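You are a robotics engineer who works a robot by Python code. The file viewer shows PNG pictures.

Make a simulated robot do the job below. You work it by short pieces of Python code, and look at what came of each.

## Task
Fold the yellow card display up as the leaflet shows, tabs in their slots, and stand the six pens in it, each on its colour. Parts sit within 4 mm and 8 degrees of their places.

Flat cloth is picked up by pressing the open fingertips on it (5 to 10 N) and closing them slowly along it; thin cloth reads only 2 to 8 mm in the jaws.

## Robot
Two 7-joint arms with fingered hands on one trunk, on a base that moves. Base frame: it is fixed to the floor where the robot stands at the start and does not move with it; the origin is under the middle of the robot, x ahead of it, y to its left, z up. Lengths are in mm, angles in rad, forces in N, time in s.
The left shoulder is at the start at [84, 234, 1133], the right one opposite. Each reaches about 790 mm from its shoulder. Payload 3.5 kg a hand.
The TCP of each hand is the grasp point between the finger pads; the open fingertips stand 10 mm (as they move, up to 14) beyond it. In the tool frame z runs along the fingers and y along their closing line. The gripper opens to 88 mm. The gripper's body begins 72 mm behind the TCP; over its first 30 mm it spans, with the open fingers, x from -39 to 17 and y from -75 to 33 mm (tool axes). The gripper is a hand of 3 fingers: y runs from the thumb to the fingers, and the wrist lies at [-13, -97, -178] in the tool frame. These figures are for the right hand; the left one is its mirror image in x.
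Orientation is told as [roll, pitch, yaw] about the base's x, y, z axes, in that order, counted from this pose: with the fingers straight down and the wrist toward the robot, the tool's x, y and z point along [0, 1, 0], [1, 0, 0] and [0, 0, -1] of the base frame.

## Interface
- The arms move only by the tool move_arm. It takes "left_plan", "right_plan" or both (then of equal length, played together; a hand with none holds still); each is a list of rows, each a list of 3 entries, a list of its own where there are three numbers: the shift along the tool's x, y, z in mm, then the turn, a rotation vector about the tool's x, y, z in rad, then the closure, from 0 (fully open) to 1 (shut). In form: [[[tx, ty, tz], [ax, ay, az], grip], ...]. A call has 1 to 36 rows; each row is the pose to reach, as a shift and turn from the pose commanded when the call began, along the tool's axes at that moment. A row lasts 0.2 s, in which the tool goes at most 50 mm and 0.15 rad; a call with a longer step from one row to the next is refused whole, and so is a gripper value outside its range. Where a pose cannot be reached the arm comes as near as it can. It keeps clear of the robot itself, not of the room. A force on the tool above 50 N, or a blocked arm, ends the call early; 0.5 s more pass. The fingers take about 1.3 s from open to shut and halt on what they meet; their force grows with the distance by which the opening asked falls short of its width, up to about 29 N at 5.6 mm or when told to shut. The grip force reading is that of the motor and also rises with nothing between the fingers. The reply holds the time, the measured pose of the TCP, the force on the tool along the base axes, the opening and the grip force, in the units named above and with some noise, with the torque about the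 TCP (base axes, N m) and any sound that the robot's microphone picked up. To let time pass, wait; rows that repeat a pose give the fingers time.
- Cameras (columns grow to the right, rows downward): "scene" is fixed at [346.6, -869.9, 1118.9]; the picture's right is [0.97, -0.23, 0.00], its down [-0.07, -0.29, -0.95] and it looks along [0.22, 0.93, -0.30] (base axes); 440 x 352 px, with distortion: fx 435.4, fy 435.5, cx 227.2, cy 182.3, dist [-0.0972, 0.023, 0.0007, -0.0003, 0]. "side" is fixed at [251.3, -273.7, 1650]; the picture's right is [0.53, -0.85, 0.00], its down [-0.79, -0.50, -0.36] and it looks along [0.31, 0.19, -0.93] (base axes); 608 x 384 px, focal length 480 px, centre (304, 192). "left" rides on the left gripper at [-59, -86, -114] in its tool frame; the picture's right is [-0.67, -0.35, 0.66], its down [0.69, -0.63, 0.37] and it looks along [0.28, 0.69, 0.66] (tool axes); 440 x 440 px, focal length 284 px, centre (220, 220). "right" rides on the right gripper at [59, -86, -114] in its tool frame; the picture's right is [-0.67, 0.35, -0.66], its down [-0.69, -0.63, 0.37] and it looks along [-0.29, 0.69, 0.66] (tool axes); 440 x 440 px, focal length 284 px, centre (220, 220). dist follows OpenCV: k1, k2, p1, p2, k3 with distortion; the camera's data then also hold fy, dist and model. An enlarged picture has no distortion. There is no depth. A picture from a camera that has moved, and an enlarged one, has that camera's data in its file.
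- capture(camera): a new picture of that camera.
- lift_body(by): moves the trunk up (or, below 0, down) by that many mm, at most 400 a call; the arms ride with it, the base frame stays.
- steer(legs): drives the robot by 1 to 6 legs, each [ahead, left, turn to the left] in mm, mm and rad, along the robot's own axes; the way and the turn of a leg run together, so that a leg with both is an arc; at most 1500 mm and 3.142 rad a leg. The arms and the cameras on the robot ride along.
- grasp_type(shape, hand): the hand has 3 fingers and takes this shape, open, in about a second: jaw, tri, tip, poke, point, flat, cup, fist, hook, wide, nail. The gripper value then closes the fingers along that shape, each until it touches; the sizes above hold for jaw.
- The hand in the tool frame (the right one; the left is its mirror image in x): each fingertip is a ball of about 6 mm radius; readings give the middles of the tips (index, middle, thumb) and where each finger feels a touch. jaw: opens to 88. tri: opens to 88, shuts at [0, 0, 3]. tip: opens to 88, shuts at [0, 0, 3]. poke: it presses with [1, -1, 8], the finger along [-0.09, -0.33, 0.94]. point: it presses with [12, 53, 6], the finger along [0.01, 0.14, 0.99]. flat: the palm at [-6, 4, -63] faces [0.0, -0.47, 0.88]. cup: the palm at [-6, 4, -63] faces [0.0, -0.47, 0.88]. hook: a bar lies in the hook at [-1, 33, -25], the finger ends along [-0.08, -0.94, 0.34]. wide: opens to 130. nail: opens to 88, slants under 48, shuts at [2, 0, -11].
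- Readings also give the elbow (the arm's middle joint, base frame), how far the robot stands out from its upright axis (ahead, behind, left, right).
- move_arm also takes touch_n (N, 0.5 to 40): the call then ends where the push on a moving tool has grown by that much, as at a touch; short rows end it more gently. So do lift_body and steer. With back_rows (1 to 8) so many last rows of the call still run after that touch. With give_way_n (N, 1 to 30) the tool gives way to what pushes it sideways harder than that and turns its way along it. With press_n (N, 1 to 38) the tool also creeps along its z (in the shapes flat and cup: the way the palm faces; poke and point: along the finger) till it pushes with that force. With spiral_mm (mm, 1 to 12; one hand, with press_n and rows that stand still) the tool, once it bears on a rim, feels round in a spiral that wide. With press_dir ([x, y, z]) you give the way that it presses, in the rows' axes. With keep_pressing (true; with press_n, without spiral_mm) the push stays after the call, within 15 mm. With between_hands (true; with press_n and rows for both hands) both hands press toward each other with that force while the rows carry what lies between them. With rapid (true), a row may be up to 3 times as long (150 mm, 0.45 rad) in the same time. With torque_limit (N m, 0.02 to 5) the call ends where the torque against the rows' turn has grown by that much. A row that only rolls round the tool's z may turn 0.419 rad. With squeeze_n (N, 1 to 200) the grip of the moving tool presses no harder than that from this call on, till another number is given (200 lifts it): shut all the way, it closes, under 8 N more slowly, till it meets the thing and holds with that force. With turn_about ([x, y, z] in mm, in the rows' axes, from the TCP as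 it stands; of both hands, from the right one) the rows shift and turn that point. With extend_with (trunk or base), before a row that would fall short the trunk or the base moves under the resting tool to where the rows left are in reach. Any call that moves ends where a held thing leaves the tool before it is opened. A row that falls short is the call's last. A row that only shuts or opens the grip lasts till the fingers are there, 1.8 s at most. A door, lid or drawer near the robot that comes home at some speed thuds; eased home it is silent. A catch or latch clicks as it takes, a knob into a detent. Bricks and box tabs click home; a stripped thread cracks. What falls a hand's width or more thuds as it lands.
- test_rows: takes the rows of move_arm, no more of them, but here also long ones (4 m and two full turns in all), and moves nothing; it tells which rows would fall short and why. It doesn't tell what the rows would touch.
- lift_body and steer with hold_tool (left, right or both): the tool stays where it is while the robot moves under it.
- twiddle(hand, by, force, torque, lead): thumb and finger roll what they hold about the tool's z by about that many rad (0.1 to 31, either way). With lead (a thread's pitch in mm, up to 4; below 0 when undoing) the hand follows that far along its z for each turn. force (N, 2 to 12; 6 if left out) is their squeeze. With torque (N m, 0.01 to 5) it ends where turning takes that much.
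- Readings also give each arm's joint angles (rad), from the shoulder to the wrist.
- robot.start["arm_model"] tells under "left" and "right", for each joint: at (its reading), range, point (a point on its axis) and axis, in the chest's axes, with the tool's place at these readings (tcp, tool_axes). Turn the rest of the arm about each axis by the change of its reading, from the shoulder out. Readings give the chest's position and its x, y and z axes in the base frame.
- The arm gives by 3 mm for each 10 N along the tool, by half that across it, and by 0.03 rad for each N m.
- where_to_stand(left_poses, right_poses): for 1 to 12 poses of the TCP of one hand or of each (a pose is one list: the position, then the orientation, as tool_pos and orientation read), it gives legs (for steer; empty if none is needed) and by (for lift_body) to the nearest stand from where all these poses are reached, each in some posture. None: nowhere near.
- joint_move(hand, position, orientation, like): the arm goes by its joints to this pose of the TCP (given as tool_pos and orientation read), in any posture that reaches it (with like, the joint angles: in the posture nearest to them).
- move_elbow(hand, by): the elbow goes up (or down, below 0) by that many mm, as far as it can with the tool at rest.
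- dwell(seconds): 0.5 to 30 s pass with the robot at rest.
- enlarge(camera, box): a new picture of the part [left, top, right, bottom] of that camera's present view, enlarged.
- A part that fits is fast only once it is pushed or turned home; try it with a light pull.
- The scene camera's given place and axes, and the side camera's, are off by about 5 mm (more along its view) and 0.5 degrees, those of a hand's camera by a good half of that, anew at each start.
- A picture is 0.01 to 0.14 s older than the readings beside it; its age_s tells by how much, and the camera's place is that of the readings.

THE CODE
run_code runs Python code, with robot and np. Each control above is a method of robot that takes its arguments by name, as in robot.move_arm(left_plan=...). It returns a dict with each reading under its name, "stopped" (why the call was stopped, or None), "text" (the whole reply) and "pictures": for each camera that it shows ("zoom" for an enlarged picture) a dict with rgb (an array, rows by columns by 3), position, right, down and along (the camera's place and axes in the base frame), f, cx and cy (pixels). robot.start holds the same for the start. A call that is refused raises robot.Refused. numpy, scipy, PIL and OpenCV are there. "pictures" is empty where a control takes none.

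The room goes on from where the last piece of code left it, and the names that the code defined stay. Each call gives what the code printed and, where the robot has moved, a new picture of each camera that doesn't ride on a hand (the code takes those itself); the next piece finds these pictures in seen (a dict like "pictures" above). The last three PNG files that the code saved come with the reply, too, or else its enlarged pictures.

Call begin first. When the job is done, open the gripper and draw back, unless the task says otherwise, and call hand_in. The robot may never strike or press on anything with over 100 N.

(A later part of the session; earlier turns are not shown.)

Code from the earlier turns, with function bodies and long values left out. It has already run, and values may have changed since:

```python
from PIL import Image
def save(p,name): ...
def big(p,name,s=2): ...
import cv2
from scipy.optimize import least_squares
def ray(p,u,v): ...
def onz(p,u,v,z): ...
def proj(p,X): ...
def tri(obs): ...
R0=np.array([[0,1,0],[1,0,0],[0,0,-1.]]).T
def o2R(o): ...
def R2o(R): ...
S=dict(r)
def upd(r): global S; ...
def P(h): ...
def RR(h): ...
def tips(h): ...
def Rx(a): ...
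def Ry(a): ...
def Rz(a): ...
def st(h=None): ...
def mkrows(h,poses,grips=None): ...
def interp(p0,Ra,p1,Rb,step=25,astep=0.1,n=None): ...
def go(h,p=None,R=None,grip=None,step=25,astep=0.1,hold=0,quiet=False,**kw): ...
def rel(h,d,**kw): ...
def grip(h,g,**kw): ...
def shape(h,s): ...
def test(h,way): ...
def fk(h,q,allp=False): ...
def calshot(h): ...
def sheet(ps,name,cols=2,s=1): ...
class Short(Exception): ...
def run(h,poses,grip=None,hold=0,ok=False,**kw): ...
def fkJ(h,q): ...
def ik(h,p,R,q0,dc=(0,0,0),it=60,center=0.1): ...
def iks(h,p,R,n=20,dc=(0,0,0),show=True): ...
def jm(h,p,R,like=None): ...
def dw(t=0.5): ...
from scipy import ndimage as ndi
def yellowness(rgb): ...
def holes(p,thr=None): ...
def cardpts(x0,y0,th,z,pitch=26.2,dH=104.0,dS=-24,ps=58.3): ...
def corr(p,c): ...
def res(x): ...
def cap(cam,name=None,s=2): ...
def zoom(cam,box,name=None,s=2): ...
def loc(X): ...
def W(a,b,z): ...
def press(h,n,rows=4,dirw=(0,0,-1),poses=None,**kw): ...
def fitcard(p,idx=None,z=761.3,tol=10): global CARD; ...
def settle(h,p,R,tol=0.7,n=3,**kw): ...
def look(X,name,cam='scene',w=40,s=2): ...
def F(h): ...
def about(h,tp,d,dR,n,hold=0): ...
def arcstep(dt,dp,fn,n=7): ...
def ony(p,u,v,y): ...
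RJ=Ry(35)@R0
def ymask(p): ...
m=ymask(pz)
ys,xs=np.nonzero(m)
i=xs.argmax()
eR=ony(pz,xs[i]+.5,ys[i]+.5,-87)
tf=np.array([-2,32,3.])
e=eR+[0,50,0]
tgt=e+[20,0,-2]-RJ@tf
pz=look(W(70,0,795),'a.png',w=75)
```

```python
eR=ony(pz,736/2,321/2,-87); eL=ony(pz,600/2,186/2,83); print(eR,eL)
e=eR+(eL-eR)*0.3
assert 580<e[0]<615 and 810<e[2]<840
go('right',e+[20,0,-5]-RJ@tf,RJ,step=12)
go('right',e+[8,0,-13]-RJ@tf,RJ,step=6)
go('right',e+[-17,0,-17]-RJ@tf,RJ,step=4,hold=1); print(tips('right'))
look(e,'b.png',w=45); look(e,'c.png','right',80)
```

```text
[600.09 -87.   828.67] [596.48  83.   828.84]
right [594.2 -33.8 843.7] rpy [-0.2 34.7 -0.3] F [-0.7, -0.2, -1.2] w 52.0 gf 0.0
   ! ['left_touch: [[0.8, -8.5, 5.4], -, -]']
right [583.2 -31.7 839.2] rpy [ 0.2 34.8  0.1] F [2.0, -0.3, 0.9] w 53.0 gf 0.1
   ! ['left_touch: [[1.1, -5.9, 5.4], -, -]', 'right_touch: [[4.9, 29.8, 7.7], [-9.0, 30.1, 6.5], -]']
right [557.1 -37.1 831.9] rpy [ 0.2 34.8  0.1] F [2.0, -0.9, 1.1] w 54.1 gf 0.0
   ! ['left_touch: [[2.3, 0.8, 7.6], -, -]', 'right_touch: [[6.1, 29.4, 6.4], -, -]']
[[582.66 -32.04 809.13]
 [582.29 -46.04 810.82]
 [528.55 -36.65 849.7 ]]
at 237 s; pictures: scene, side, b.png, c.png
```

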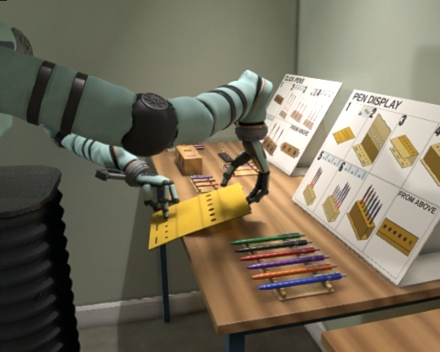

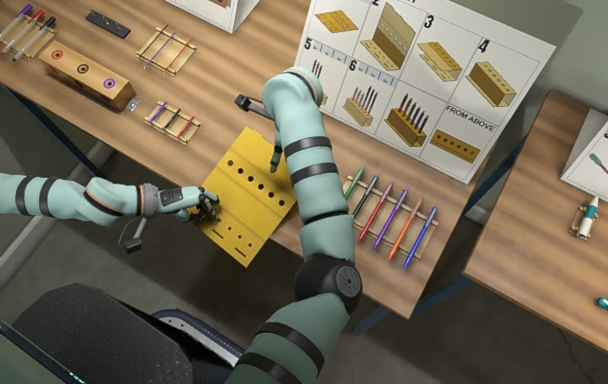

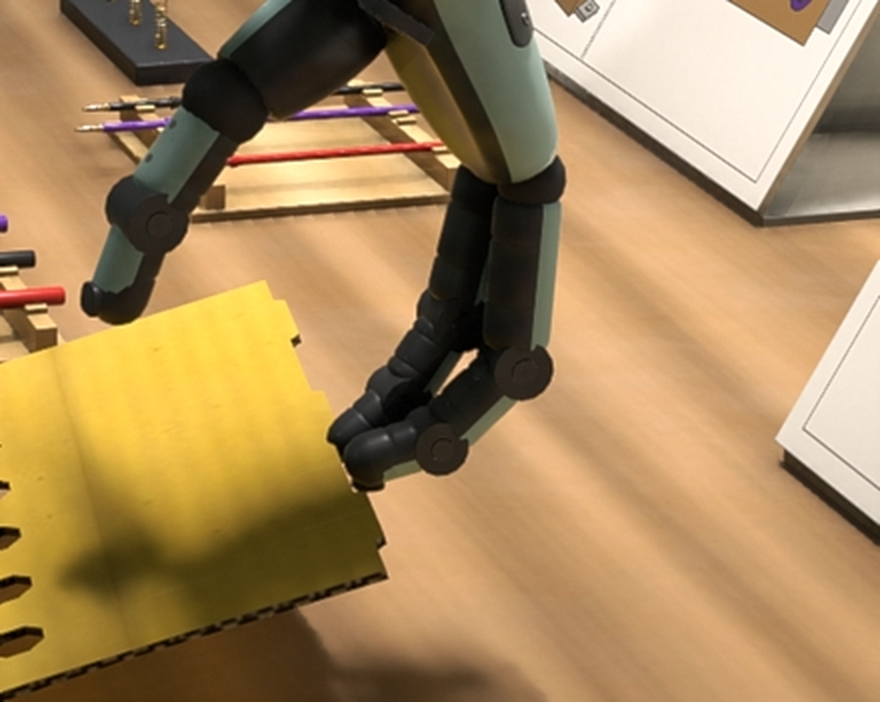

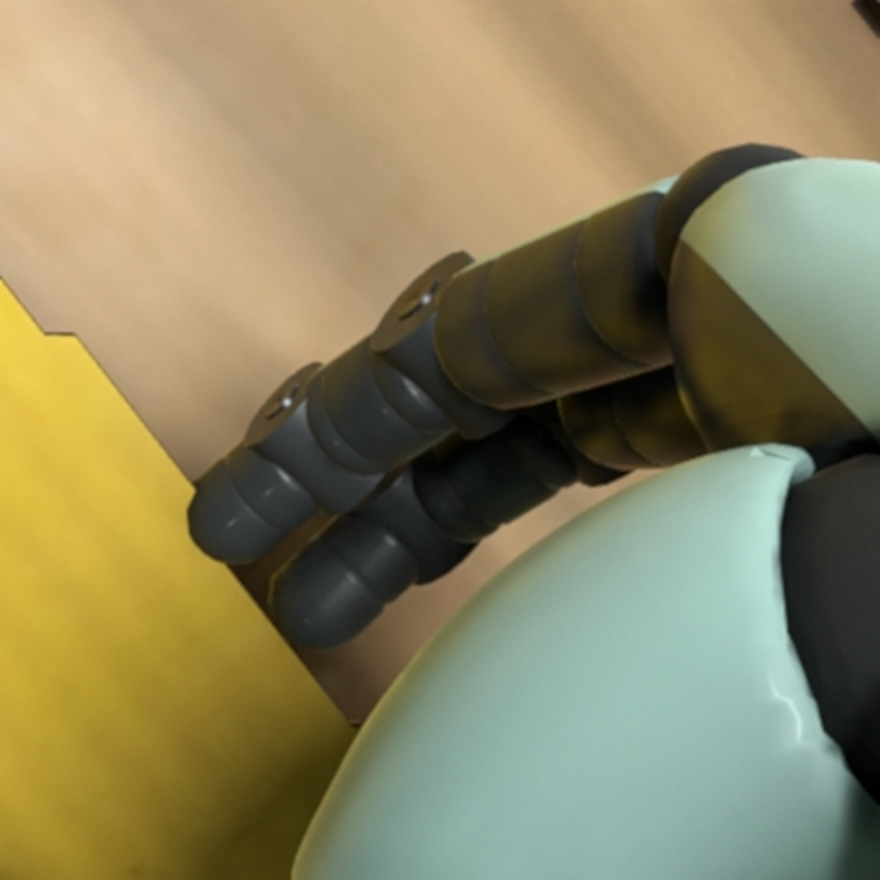

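```python
rel('right',[14,0,0],step=3); 
go('right',np.array([598,-38,783])-RJ@tf,RJ,step=6,hold=2); print(tips('right'), tips('left')[0])
pz=look(W(50,0,785),'a.png',w=75)
```

```text
right [570.5 -35.9 830.8] rpy [ 0.2 35.1  0.2] F [0.4, 0.2, 0.3] w 52.9 gf 0.0
   ! ['left_touch: [[3.2, 4.9, 9.8], -, -]']
right [573.7 -35.6 802.9] rpy [ 0.2 35.1  0.2] F [-0.12, -0.04, -0.03] w 52.9 gf 0.0
   ! ['left_touch: [[3.2, 0.0, 8.0], -, -]']
[[597.88 -31.09 782.03]
 [598.81 -44.49 781.71]
 [545.22 -35.21 820.81]] [411.29  27.35 762.4 ]
at 241 s; pictures: scene, side, a.png
```

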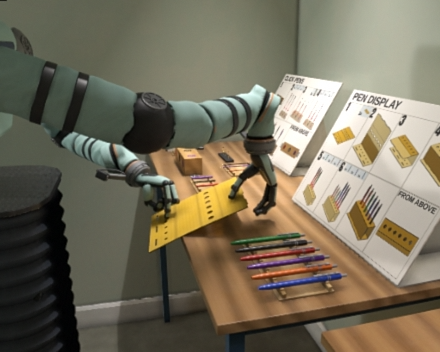

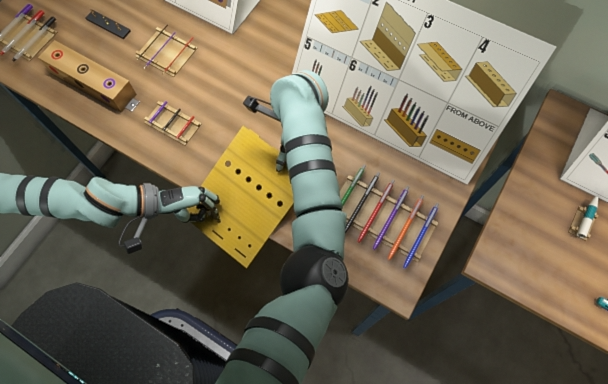

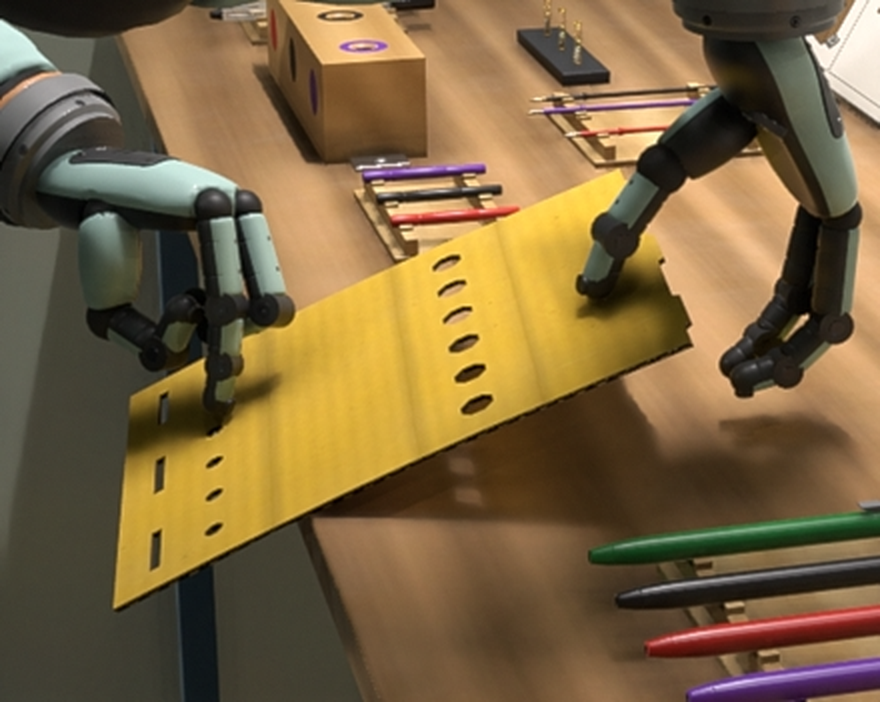

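```python
go('right',[553,-36,805],RJ,step=5,hold=1); print(tips('right'))
look([570,-40,805],'a.png',w=40)
look([570,-40,815],'b.png','right',90)
```

```text
right [553.  -36.8 805.7] rpy [-0.4 35.2 -0.2] F [0.6, 0.1, -0.6] w 52.9 gf 0.0
   ! ['left_touch: [[2.0, 1.3, 8.2], -, -]']
[[578.59 -31.32 784.53]
 [578.04 -45.92 784.52]
 [524.58 -36.2  823.69]]
at 243 s; pictures: scene, side, a.png, b.png
```

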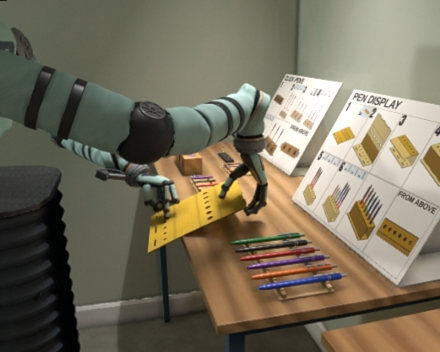

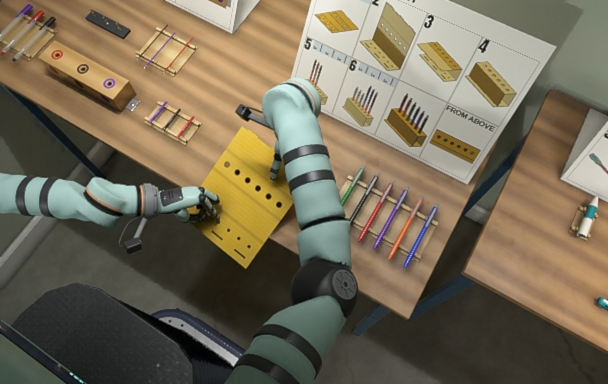

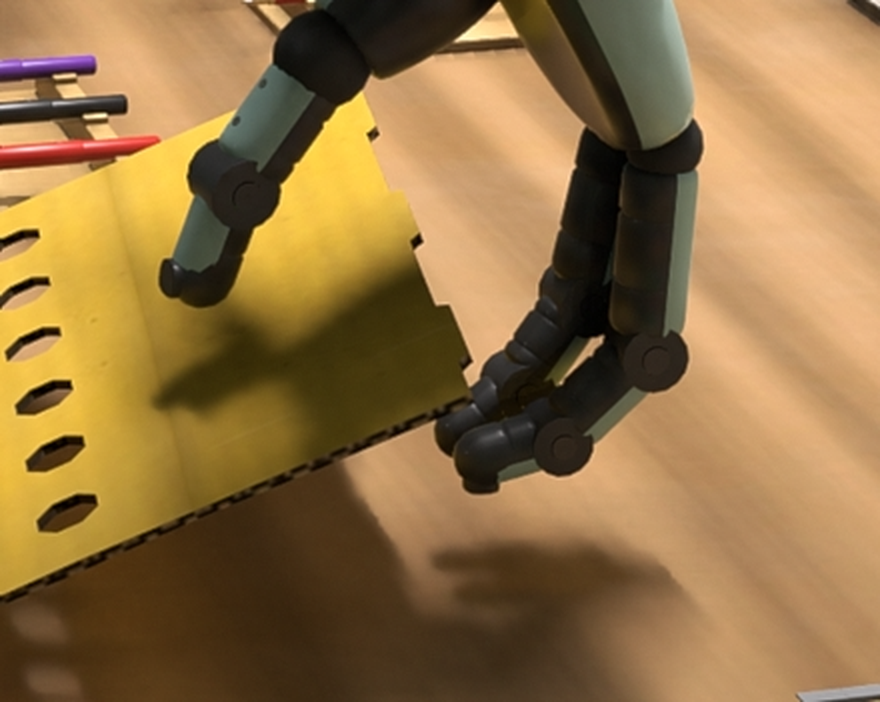

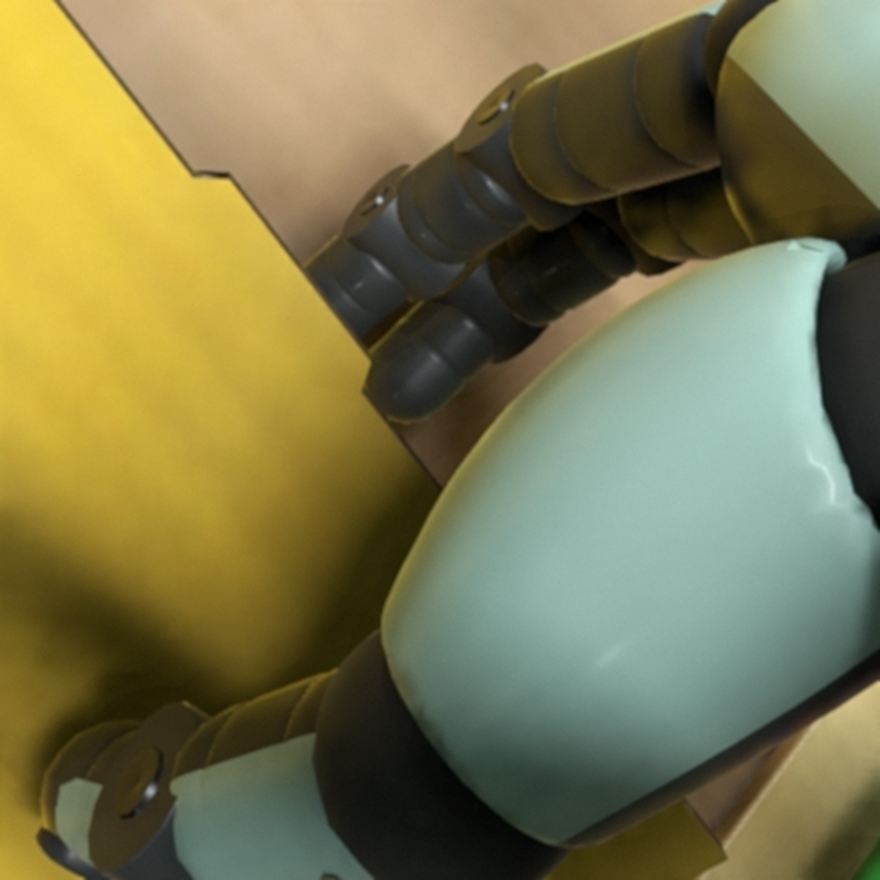

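```python
RJ=Rz(-6)@Ry(45)@R0
go('right',[554,-37,809],RJ,step=5,astep=0.04,hold=1)
grip('right',0.75,squeeze_n=8)
grip('right',1.0,squeeze_n=8); print(tips('right'))
look([500,-20,795],'a.png',w=70)
look([570,-40,815],'b.png','right',90)
```

```text
right [553.4 -34.7 808.6] rpy [ 0.5 44.8 -6. ] F [-0.4, 0.2, 0.8] w 52.9 gf 0.1
   ! ['left_touch: [[2.8, 3.5, 7.8], -, -]']
right [553.4 -34.8 808.7] rpy [ 0.5 44.7 -6. ] F [-0.03, -0.14, -0.18] w 22.1 gf 0.1
   ! ['left_touch: [[3.1, 2.4, 7.6], -, -]']
right [553.1 -34.7 808.4] rpy [ 0.4 44.9 -5.8] F [-0.35, 0.11, 0.23] w 2.0 gf 7.6
   ! ['left_touch: [[2.7, 2.0, 6.7], -, -]', 'right_touch: [[4.4, -0.5, 1.5], [-8.5, -0.2, 2.1], [-0.1, -4.1, 4.5]]']
[[554.49 -30.4  804.68]
 [552.18 -43.52 802.7 ]
 [546.2  -33.29 812.98]]
at 248 s; pictures: scene, side, a.png, b.png
```

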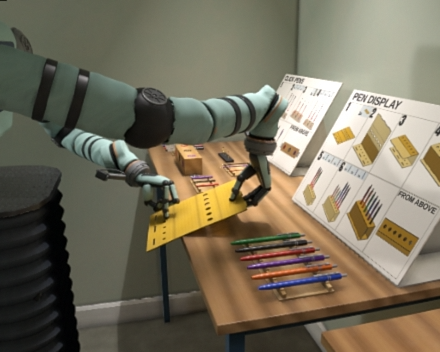

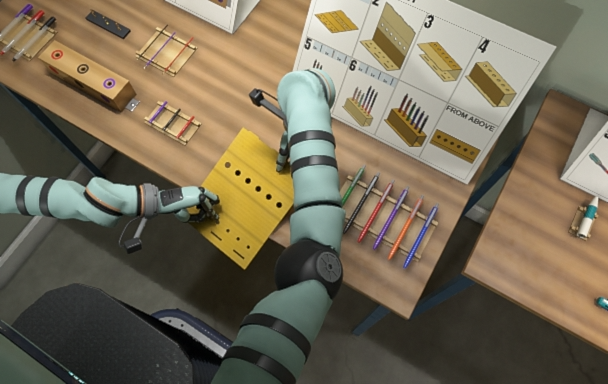

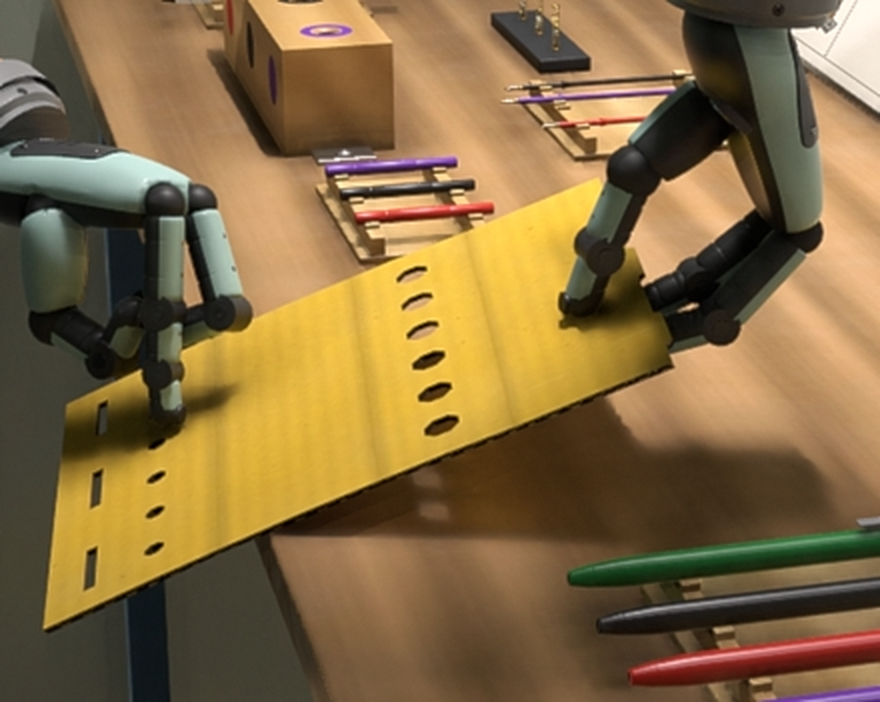

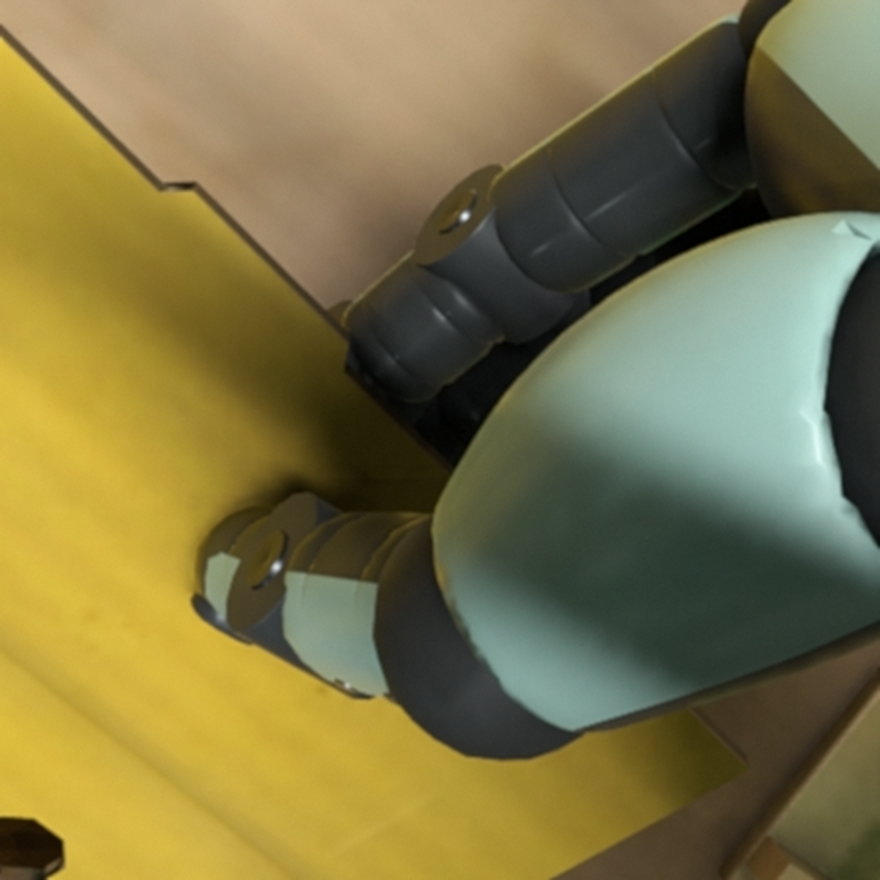

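```python
rel('left',[-5,15,35],step=8); rel('left',[0,70,40],step=20)
def ymask(rgb,up=1):
    a=np.asarray(rgb).astype(np.float32)/255
    if up>1: a=cv2.resize(a,None,fx=up,fy=up,interpolation=cv2.INTER_CUBIC).clip(0,1)
    hsv=cv2.cvtColor(a,cv2.COLOR_RGB2HSV); return (hsv[...,0]>38)&(hsv[...,0]<62)&(hsv[...,1]>0.56)&(hsv[...,2]>0.12)
def holes2(p,up=3,amin=4):
    m=ymask(p['rgb'],up); m=ndi.binary_opening(m,iterations=1); hl=ndi.binary_fill_holes(m)&~m; lab,n=ndi.label(hl); out=[]
    for i,sl in enumerate(ndi.find_objects(lab)):
        ys,xs=np.nonzero(lab[sl]==i+1)
        if len(xs)>amin*up*up: out.append(((xs.mean()+sl[1].start+.5)/up,(ys.mean()+sl[0].start+.5)/up,len(xs)/up**2))
    return out
# card model: m=[x,y,z,yaw,pitchA,roll,t1,t2,t3] ; origin at crease 1, middle; mid-plane
LA,LB,LC,LD=62.0,54.7,46.6,54.3
def frames(m):
    R=Rz(m[3])@Rx(m[5])@Ry(-m[4]); o=np.array(m[:3],float); fr=[(o,R)]
    for t,L in zip(m[6:9],(LB,LC,LD)):
        R=R@Ry(-t); fr.append((o,R)); o=o+R@[L,0,0]
    return fr
def cp(m,k,s,b,n=0,fr=None):
    o,R=(fr or frames(m))[k]; return o+R@[s,b,n]
FE=[(0,-23.7,(2.5-i)*26) for i in range(6)]+[(2,23.3,(2.5-i)*26) for i in range(6)]+[(0,-46.95,(1-i)*57.8) for i in range(3)]
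def overlay(p,m,name=None,s=2,col=(255,0,0)):
    im=np.ascontiguousarray(cv2.resize(np.asarray(p['rgb']).astype(np.uint8),None,fx=s,fy=s,interpolation=cv2.INTER_CUBIC)); fr=frames(m)
    def pl(pp):
        X=np.array(pp)
        if ((X-p['position'])@p['along']).min()<10: return
        cv2.polylines(im,[(proj(p,X)*s*8-4).astype(np.int32)],True,col,1,cv2.LINE_AA,3)
    for k,L in enumerate((-LA,LB,LC,LD)): pl([cp(m,k,a,b,0,fr) for a,b in((0,85),(L,85),(L,-85),(0,-85))])
    for j,(k,a,b) in enumerate(FE):
        if j<12: rr=4 if j<6 else 6.5; pl([cp(m,k,a+rr*np.cos(t),b+rr*np.sin(t),0,fr) for t in np.arange(8)*np.pi/4])
        else:
            pl([cp(m,k,a+u,b+v,0,fr) for u,v in((-2,-14),(2,-14),(2,14),(-2,14))]); pl([cp(m,3,LD+u,b+v,0,fr) for u,v in((0,-13.3),(2.7,-11),(2.7,11),(0,13.3))])
    if name: Image.fromarray(im).save(name)
    return im
def fitm(m,obs,free,pics=(),tol=6):
    # obs: (pic,u,v,(k,s,b)); pics: automatic hole matching within tol mm
    m=np.array(m,float); obs=list(obs); fr=frames(m)
    for p in pics:
        X=np.array([cp(m,*f,0,fr) for f in FE]); q=proj(p,X); dep=(X-p['position'])@p['along']
        for u,v,a in holes2(p):
            d=np.linalg.norm(q-[u,v],axis=1)*np.abs(dep)/p['f']; j=d.argmin()
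            if d[j]<tol: obs.append((p,u,v,FE[j]))
    def f(z):
        mm=m.copy(); mm[free]=z; fr=frames(mm); out=[]
        for p,u,v,ft in obs:
            X=cp(mm,*ft[:3],ft[3] if len(ft)>3 else 0,fr); out+=list((proj(p,X)-[u,v])*((X-p['position'])@p['along'])/p['f'])
        return np.r_[out,(z-m[free])*0.01]
    s=least_squares(f,m[free],loss='soft_l1',f_scale=0.7); m[free]=s.x
    print('fit',m,'n',len(obs),'rms %.2f'%np.sqrt(np.mean(s.fun[:2*len(obs)]**2))); return m
p1=look([480,-10,785],'a.png',w=70); p2=look([480,-10,785],'b.png','side',w=125)
```

```text
left [407.4  42.6 798.9] rpy [-22.2 -25.3 -27.8] F [0.4, 0.3, -0.4] w 0.1 gf 0.1
   ! ['right_touch: [[4.7, 0.1, 2.0], [-9.1, -0.3, 1.2], [0.9, -3.6, 4.7]]']
left [408.7 114.1 838.6] rpy [-22.2 -25.3 -27.8] F [0.9, 0.1, 0.4] w 0.1 gf 0.0
   ! ['right_touch: [[4.7, -2.0, 0.7], [-9.6, 0.1, 2.7], [1.4, -4.4, 3.9]]']
at 251 s; pictures: scene, side, a.png, b.png
```

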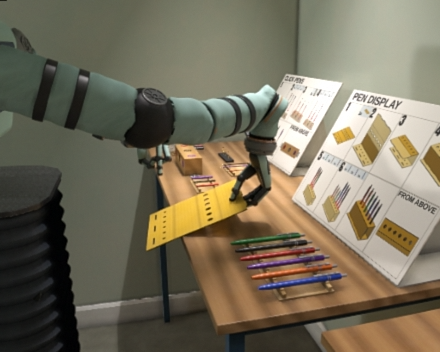

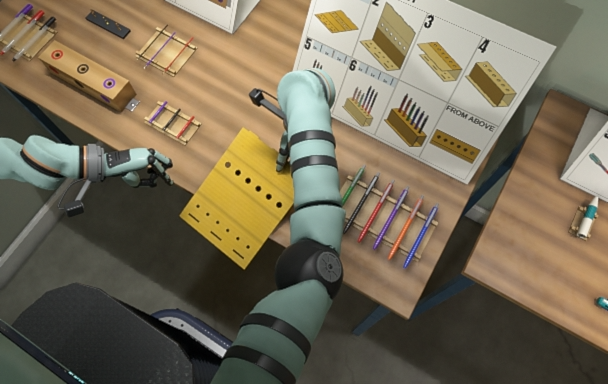

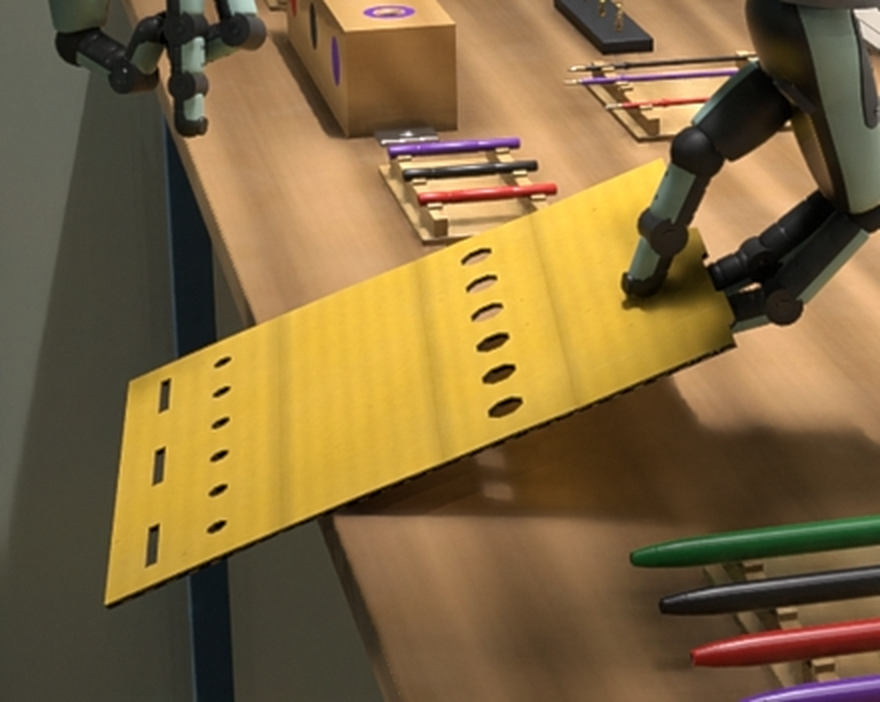

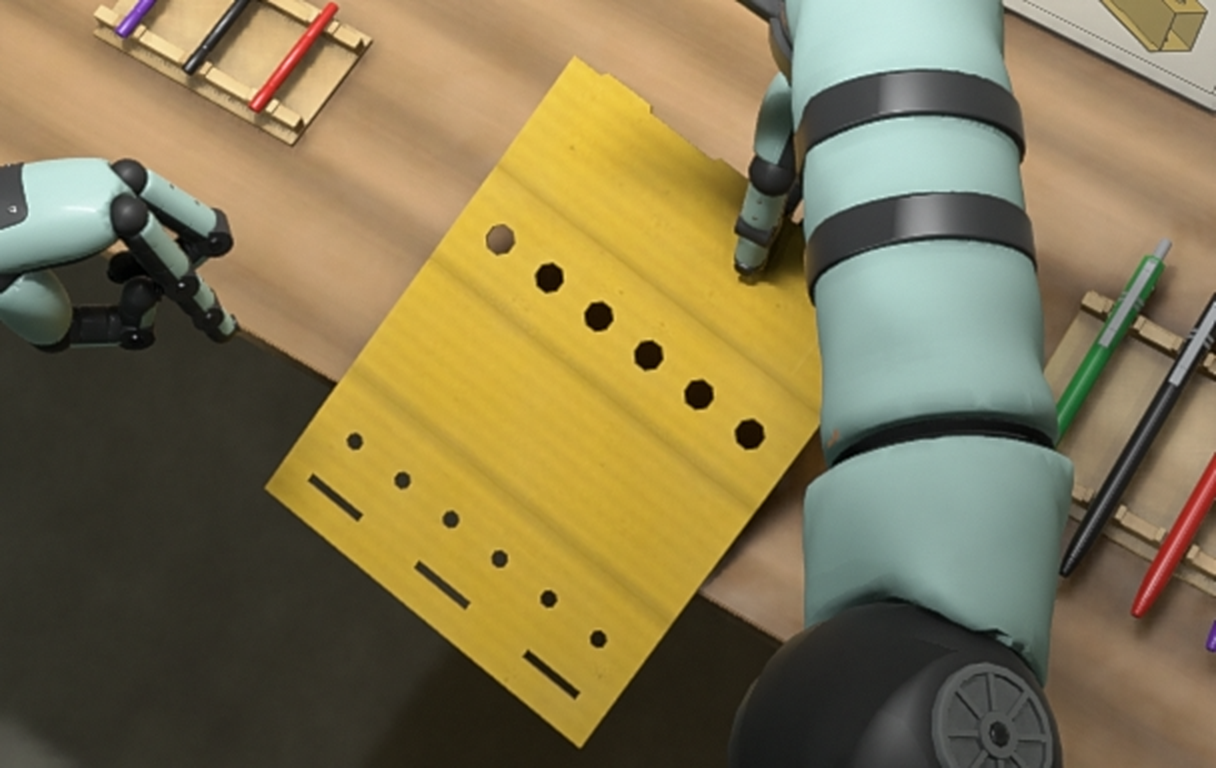

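```python
def ob(p,u,v,*f): return (p,u/2,v/2,f)
M=fitm([425,0,757,-10,20,0,0,0,0],[ob(p1,106,604,0,-LA,-85,1),ob(p1,129,381,0,-LA,85,1),ob(p1,663,158,3,LD,85,1),ob(p1,734,343,3,LD,-85,1),ob(p2,265,487,0,-LA,85,1),ob(p2,581,747,0,-LA,-85,1),ob(p2,575,57,3,LD,85,1)],list(range(6)))
M=fitm(M,[ob(p1,106,604,0,-LA,-85,1),ob(p1,129,381,0,-LA,85,1),ob(p1,663,158,3,LD,85,1),ob(p1,734,343,3,LD,-85,1),ob(p2,575,57,3,LD,85,1)],list(range(9)),[p1,p2])
overlay(p1,M,'a.png')
o,R=frames(M)[3]; print('pinch in D',R.T@(tips('right').T-o[:,None]))
```

```text
fit [426.96   4.81 759.03  -6.19  21.91   3.25   0.     0.     0.  ] n 7 rms 0.26
fit [426.55   4.84 761.47  -6.17  23.54   3.13  -0.2   -7.79   7.67] n 35 rms 0.46
pinch in D [[ 35.8   35.75  33.33]
 [-17.81 -31.92 -22.17]
 [ -5.04  -4.87   6.1 ]]
at 251 s; pictures: a.png
```

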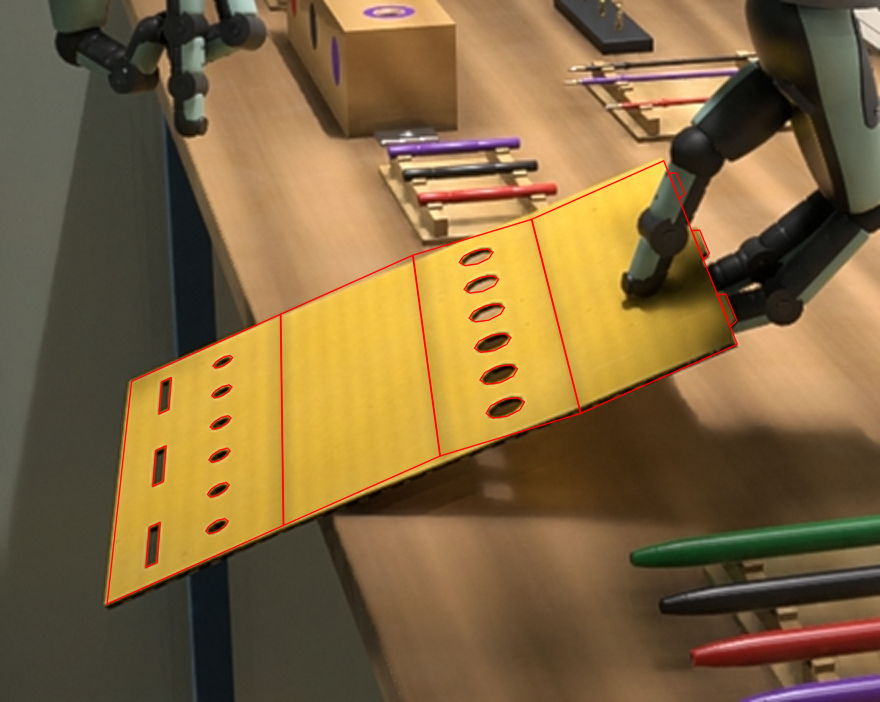

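```python
grip('right',1.0,squeeze_n=12)
Rt=Ry(31)@Rx(-1)@R0
go('right',[606,-27,888],Rt,step=5,astep=0.03,hold=2)
M0=[497,-3,800,0,39,0,0,0,0]
p1=look([530,-10,820],'a.png',w=75); p2=look([510,-10,800],'b.png','side',w=125)
overlay(p1,M0,'a.png')
```

```text
right [553.5 -34.7 808.7] rpy [ 0.4 44.9 -5.8] F [-0.4, 0.24, 0.11] w 0.0 gf 11.1
   ! ['right_touch: [[4.4, -0.3, 2.2], [-10.8, -0.4, 2.1], [-0.1, -3.7, 4.4]]']
right [606.9 -29.2 886.8] rpy [-1.4 31.  -0.4] F [0.32, 0.41, 0.22] w 0.0 gf 12.2
   ! ['right_touch: [[4.5, 0.0, 1.4], [-7.4, -0.9, 2.2], [0.0, -4.0, 3.1]]']
at 256 s; pictures: scene, side, b.png, a.png
```

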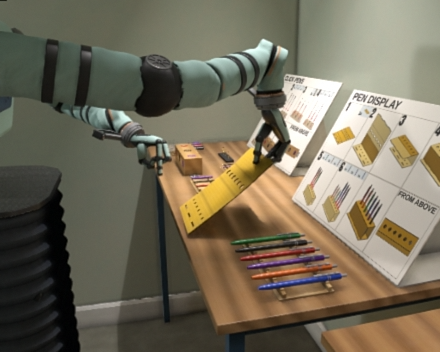

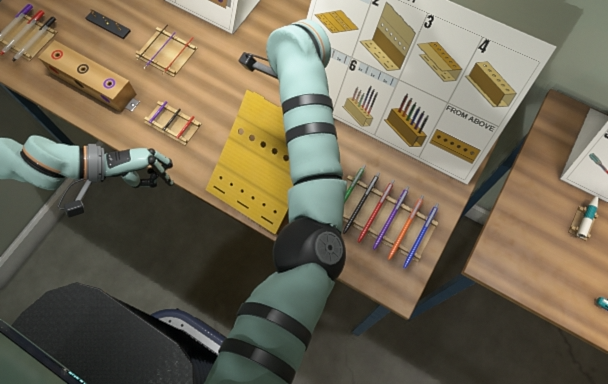

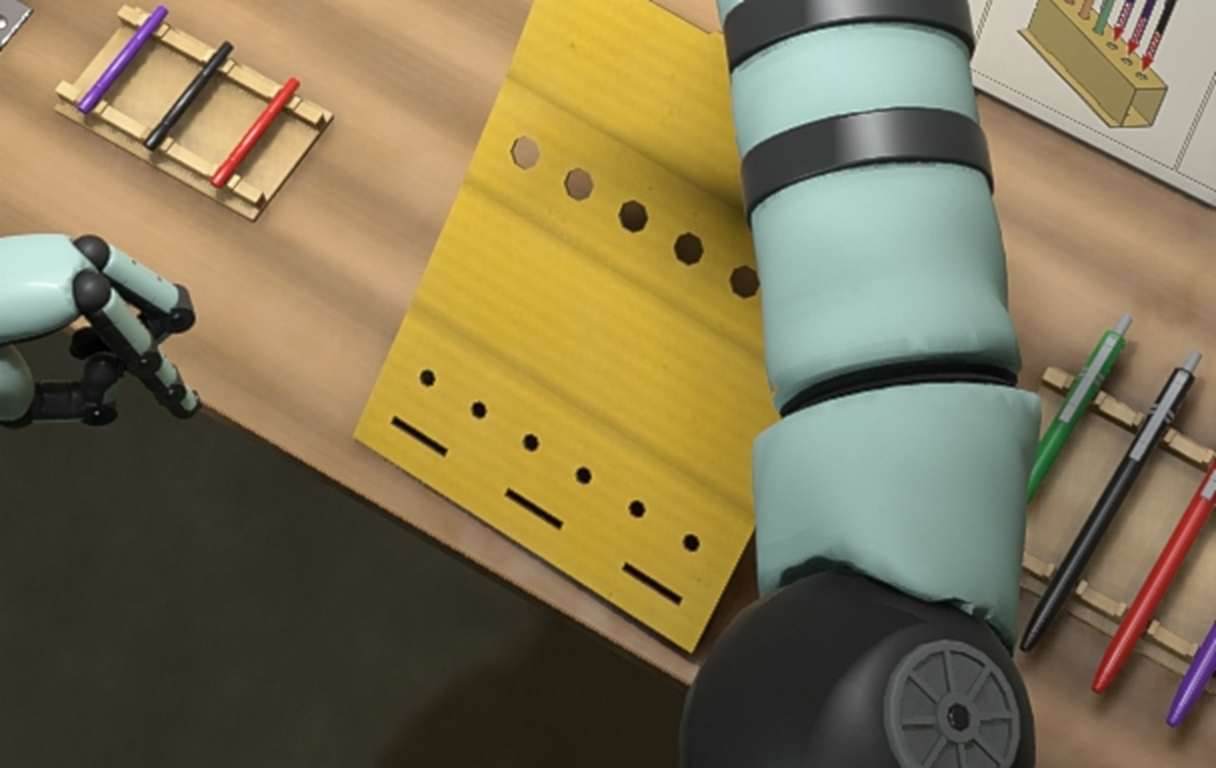

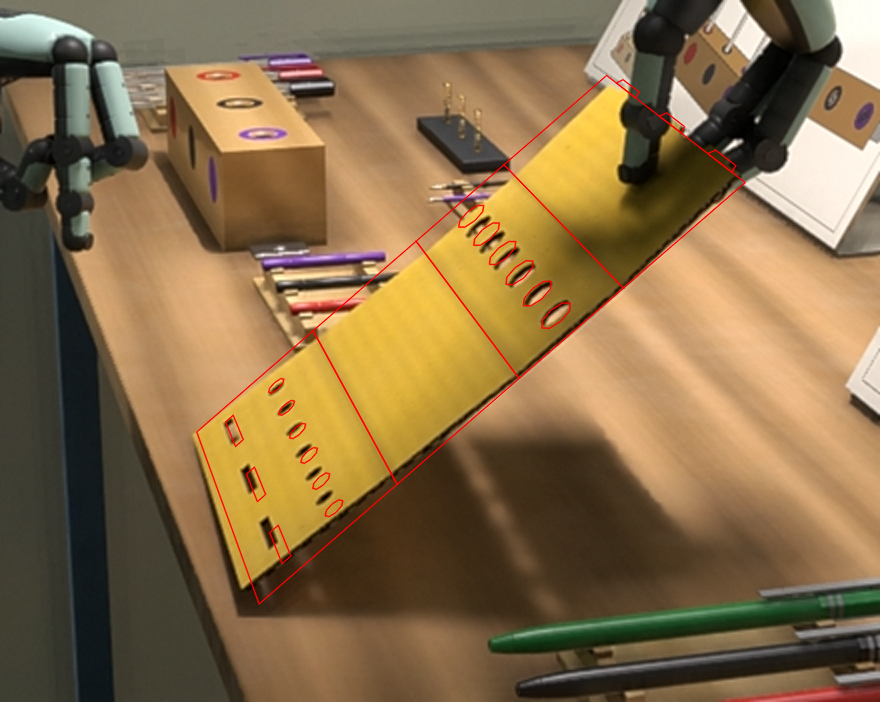

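```python
M=fitm(M0,[ob(p1,243,587,0,-LA,-85,1),ob(p1,193,435,0,-LA,85,1),ob(p1,610,85,3,LD,85,1),ob(p2,354,436,0,-LA,85,1),ob(p2,693,652,0,-LA,-85,1)],list(range(6)),[p2],tol=8)
print(cp(M,0,-LA,85),cp(M,0,-LA,-85))
RL=Rx(-52)@R0
go('left',[420,130,870],RL)
shape('left','point'); print(S['left_fingertips'],S['left_joint angles'],S['left_elbow'])
look(P('left'),'a.png',w=60); look(P('left')+[0,30,0],'b.png','side',w=90)
```

```text
fit [495.17  -6.51 802.72  -1.48  37.42  -2.46   0.     0.     0.  ] n 18 rms 0.47
[448.09  78.04 761.43] [443.72 -91.75 768.73]
left [420.  129.  870.1] rpy [-52.2  -0.1  -0.3] F [-0.1, 0.0, 0.6] w 0.1 gf 0.2
   ! ['right_touch: [[4.2, -0.1, 2.9], [-9.8, -1.3, 2.4], [-0.1, -3.1, 2.6]]']
[[-10.8, 53.3, -0.5], [8.3, -6.2, -42.6], [-15.9, 29.2, -21.9]] [0.38, 1.18, -0.611, 2.306, 0.826, -0.609, 1.689] [146.2, 504.0, 992.2]
at 260 s; pictures: scene, side, a.png, b.png
```

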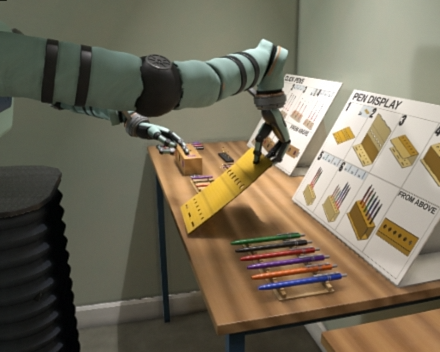

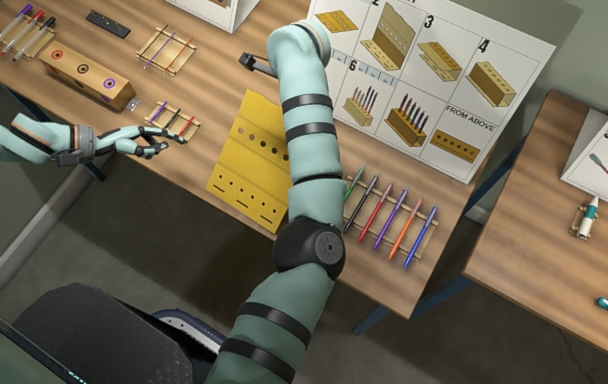

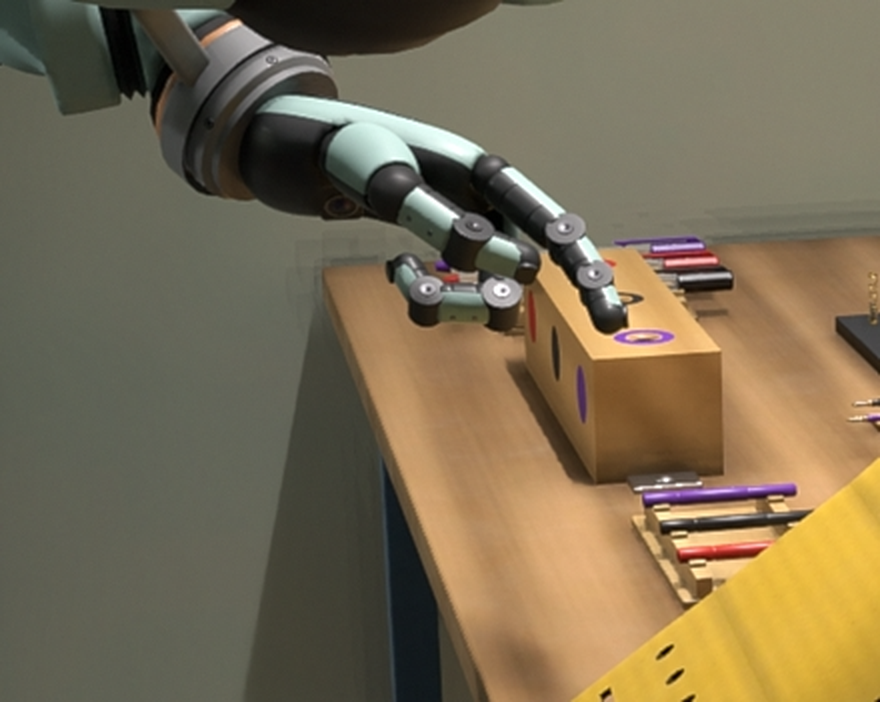

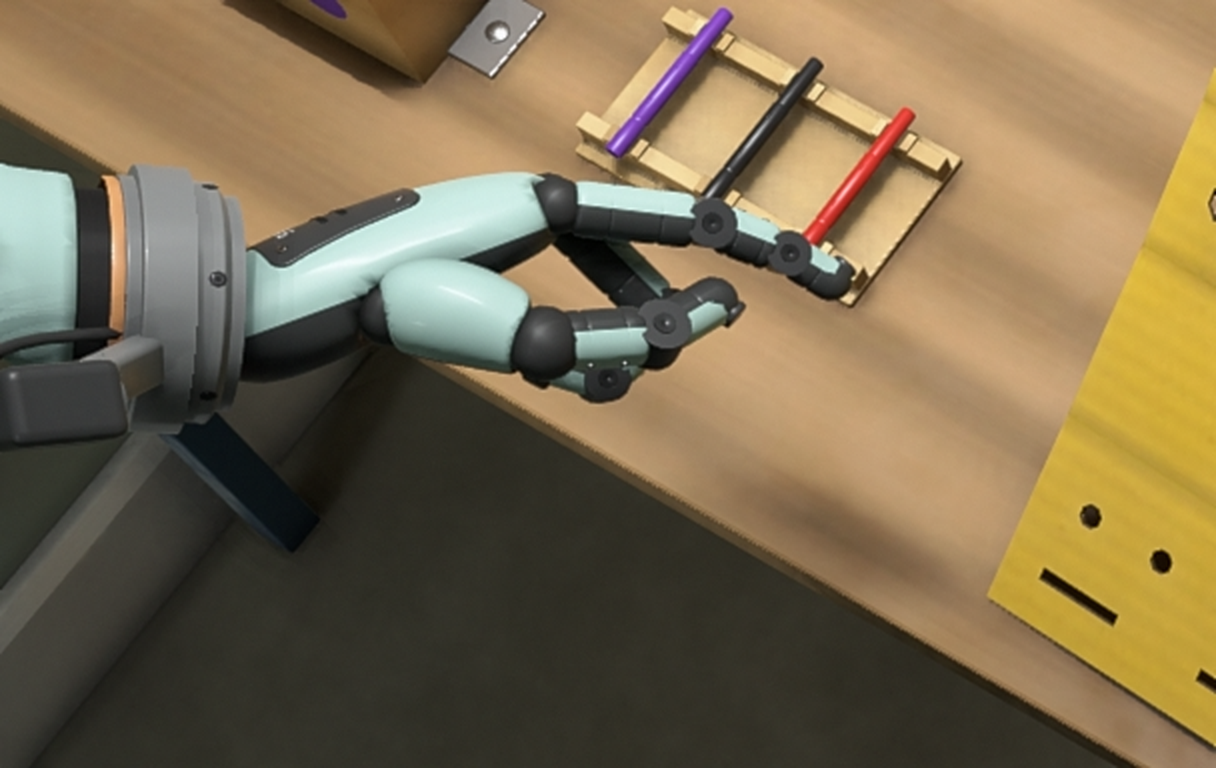

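```python
go('left',[420,170,900],RL)
shape('left','flat'); print(S['left_fingertips'])
look(P('left')+[20,0,0],'a.png',w=70); look(P('left')+[20,40,20],'b.png','side',w=90)
```

```text
left [420.6 169.2 901.5] rpy [-52.   -0.1  -0.2] F [-0.4, 0.2, 0.0] w 0.1 gf 0.0
   ! ['right_touch: [[6.2, 0.4, 2.3], [-10.0, -0.1, 2.0], [-0.5, -2.4, 2.9]]']
[[-9.0, 78.8, -15.8], [8.5, 82.4, -8.6], [-35.8, 47.8, -39.5]]
at 262 s; pictures: scene, side, a.png, b.png
```

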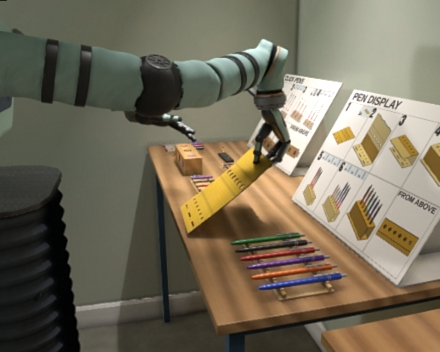

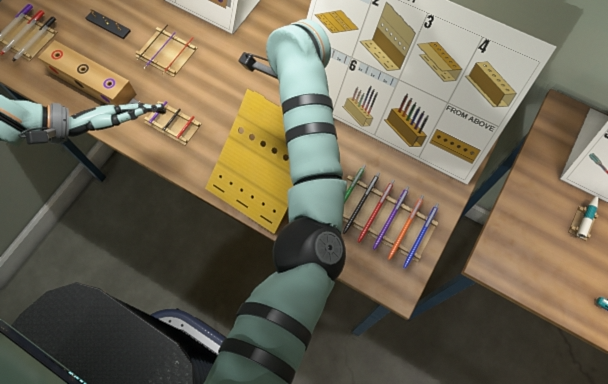

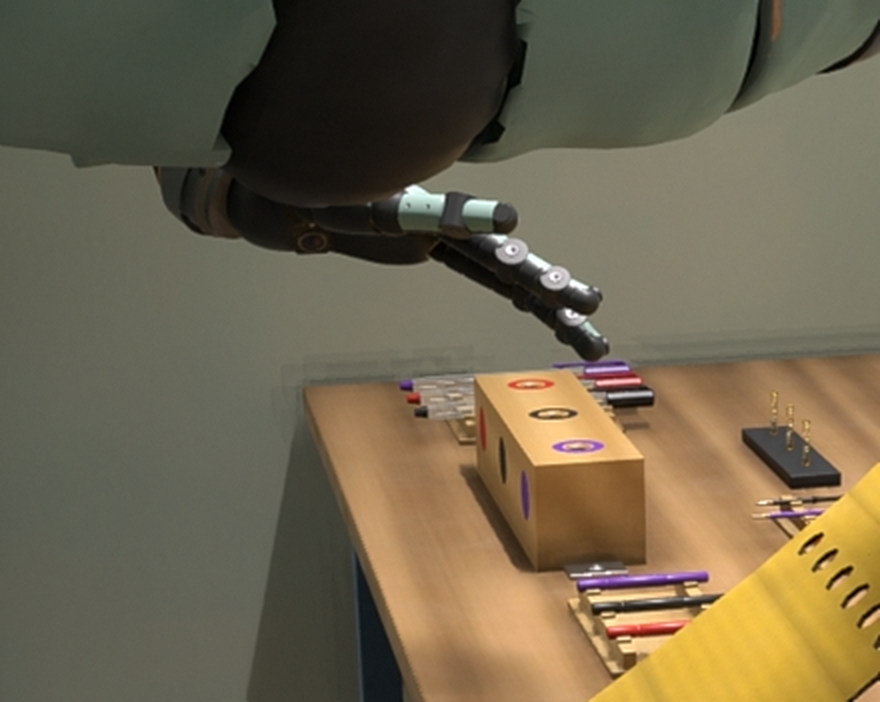

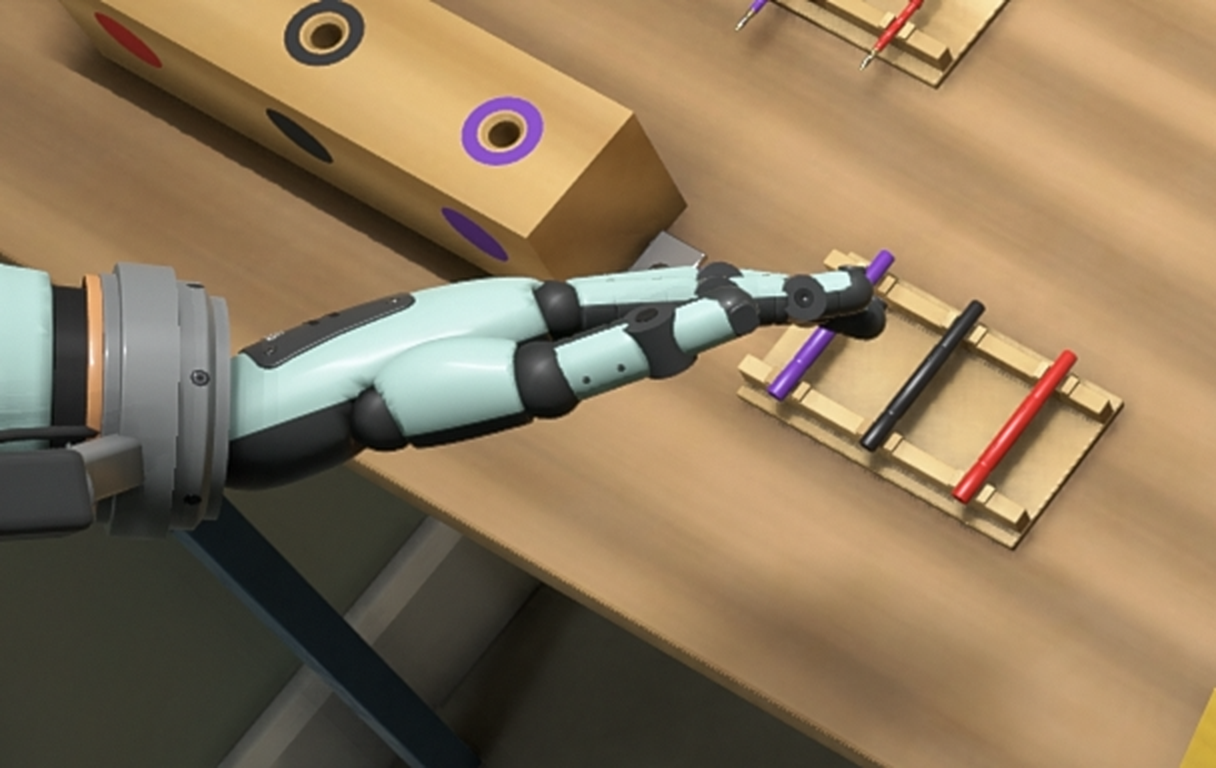

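```python
shape('left','jaw'); print(S['left_fingertips'])
go('right',P('right')+[7,1,-5],Rz(1.5)@Rx(2.5)@RR('right'),step=3,astep=0.02,hold=1)
p1=look([530,-10,820],None,w=75); p2=look([510,-10,800],None,'side',w=125)
M[0]+=6; M[2]-=4; M[3]+=1.5; M[5]+=2.5
M=fitm(M,[],list(range(6)),[p1,p2],tol=7); print(cp(M,0,-LA,85),cp(M,0,-LA,-85))
overlay(p1,M,'a.png')
RL=Rx(-55)@R0; tm=np.array([8.7,50.3,2.8])
go('left',np.array([466,115,835])-RL@tm,RL,hold=1); print(tips('left'))
cap('left','b.png')
```

```text
[[-4.6, 50.1, 2.2], [8.9, 52.3, 3.4], [-5.7, -44.5, 2.0]]
right [614.2 -27.5 881.7] rpy [ 1.5 31.2  2.4] F [-0.7, 0.0, 0.6] w 0.0 gf 11.7
   ! ['right_touch: [[5.5, 0.2, 2.0], [-7.3, -1.2, 1.9], [-0.3, -2.7, 3.1]]']
fit [502.5   -0.62 798.01  -1.62  35.93   0.07   0.     0.     0.  ] n 28 rms 0.24
[454.72  85.81 761.73] [449.91 -84.12 761.53]
left [413.7 111.7 844.2] rpy [-54.8   0.2   0.1] F [0.4, 0.3, -0.7] w 87.6 gf 0.0
   ! ['right_touch: [[4.3, -0.2, 1.9], [-6.6, -1.4, 2.3], [0.0, -4.2, 3.2]]']
[[463.02 107.39 847.14]
 [464.26 114.48 834.63]
 [363.   111.12 843.7 ]]
at 266 s; pictures: scene, side, a.png, b.png
```

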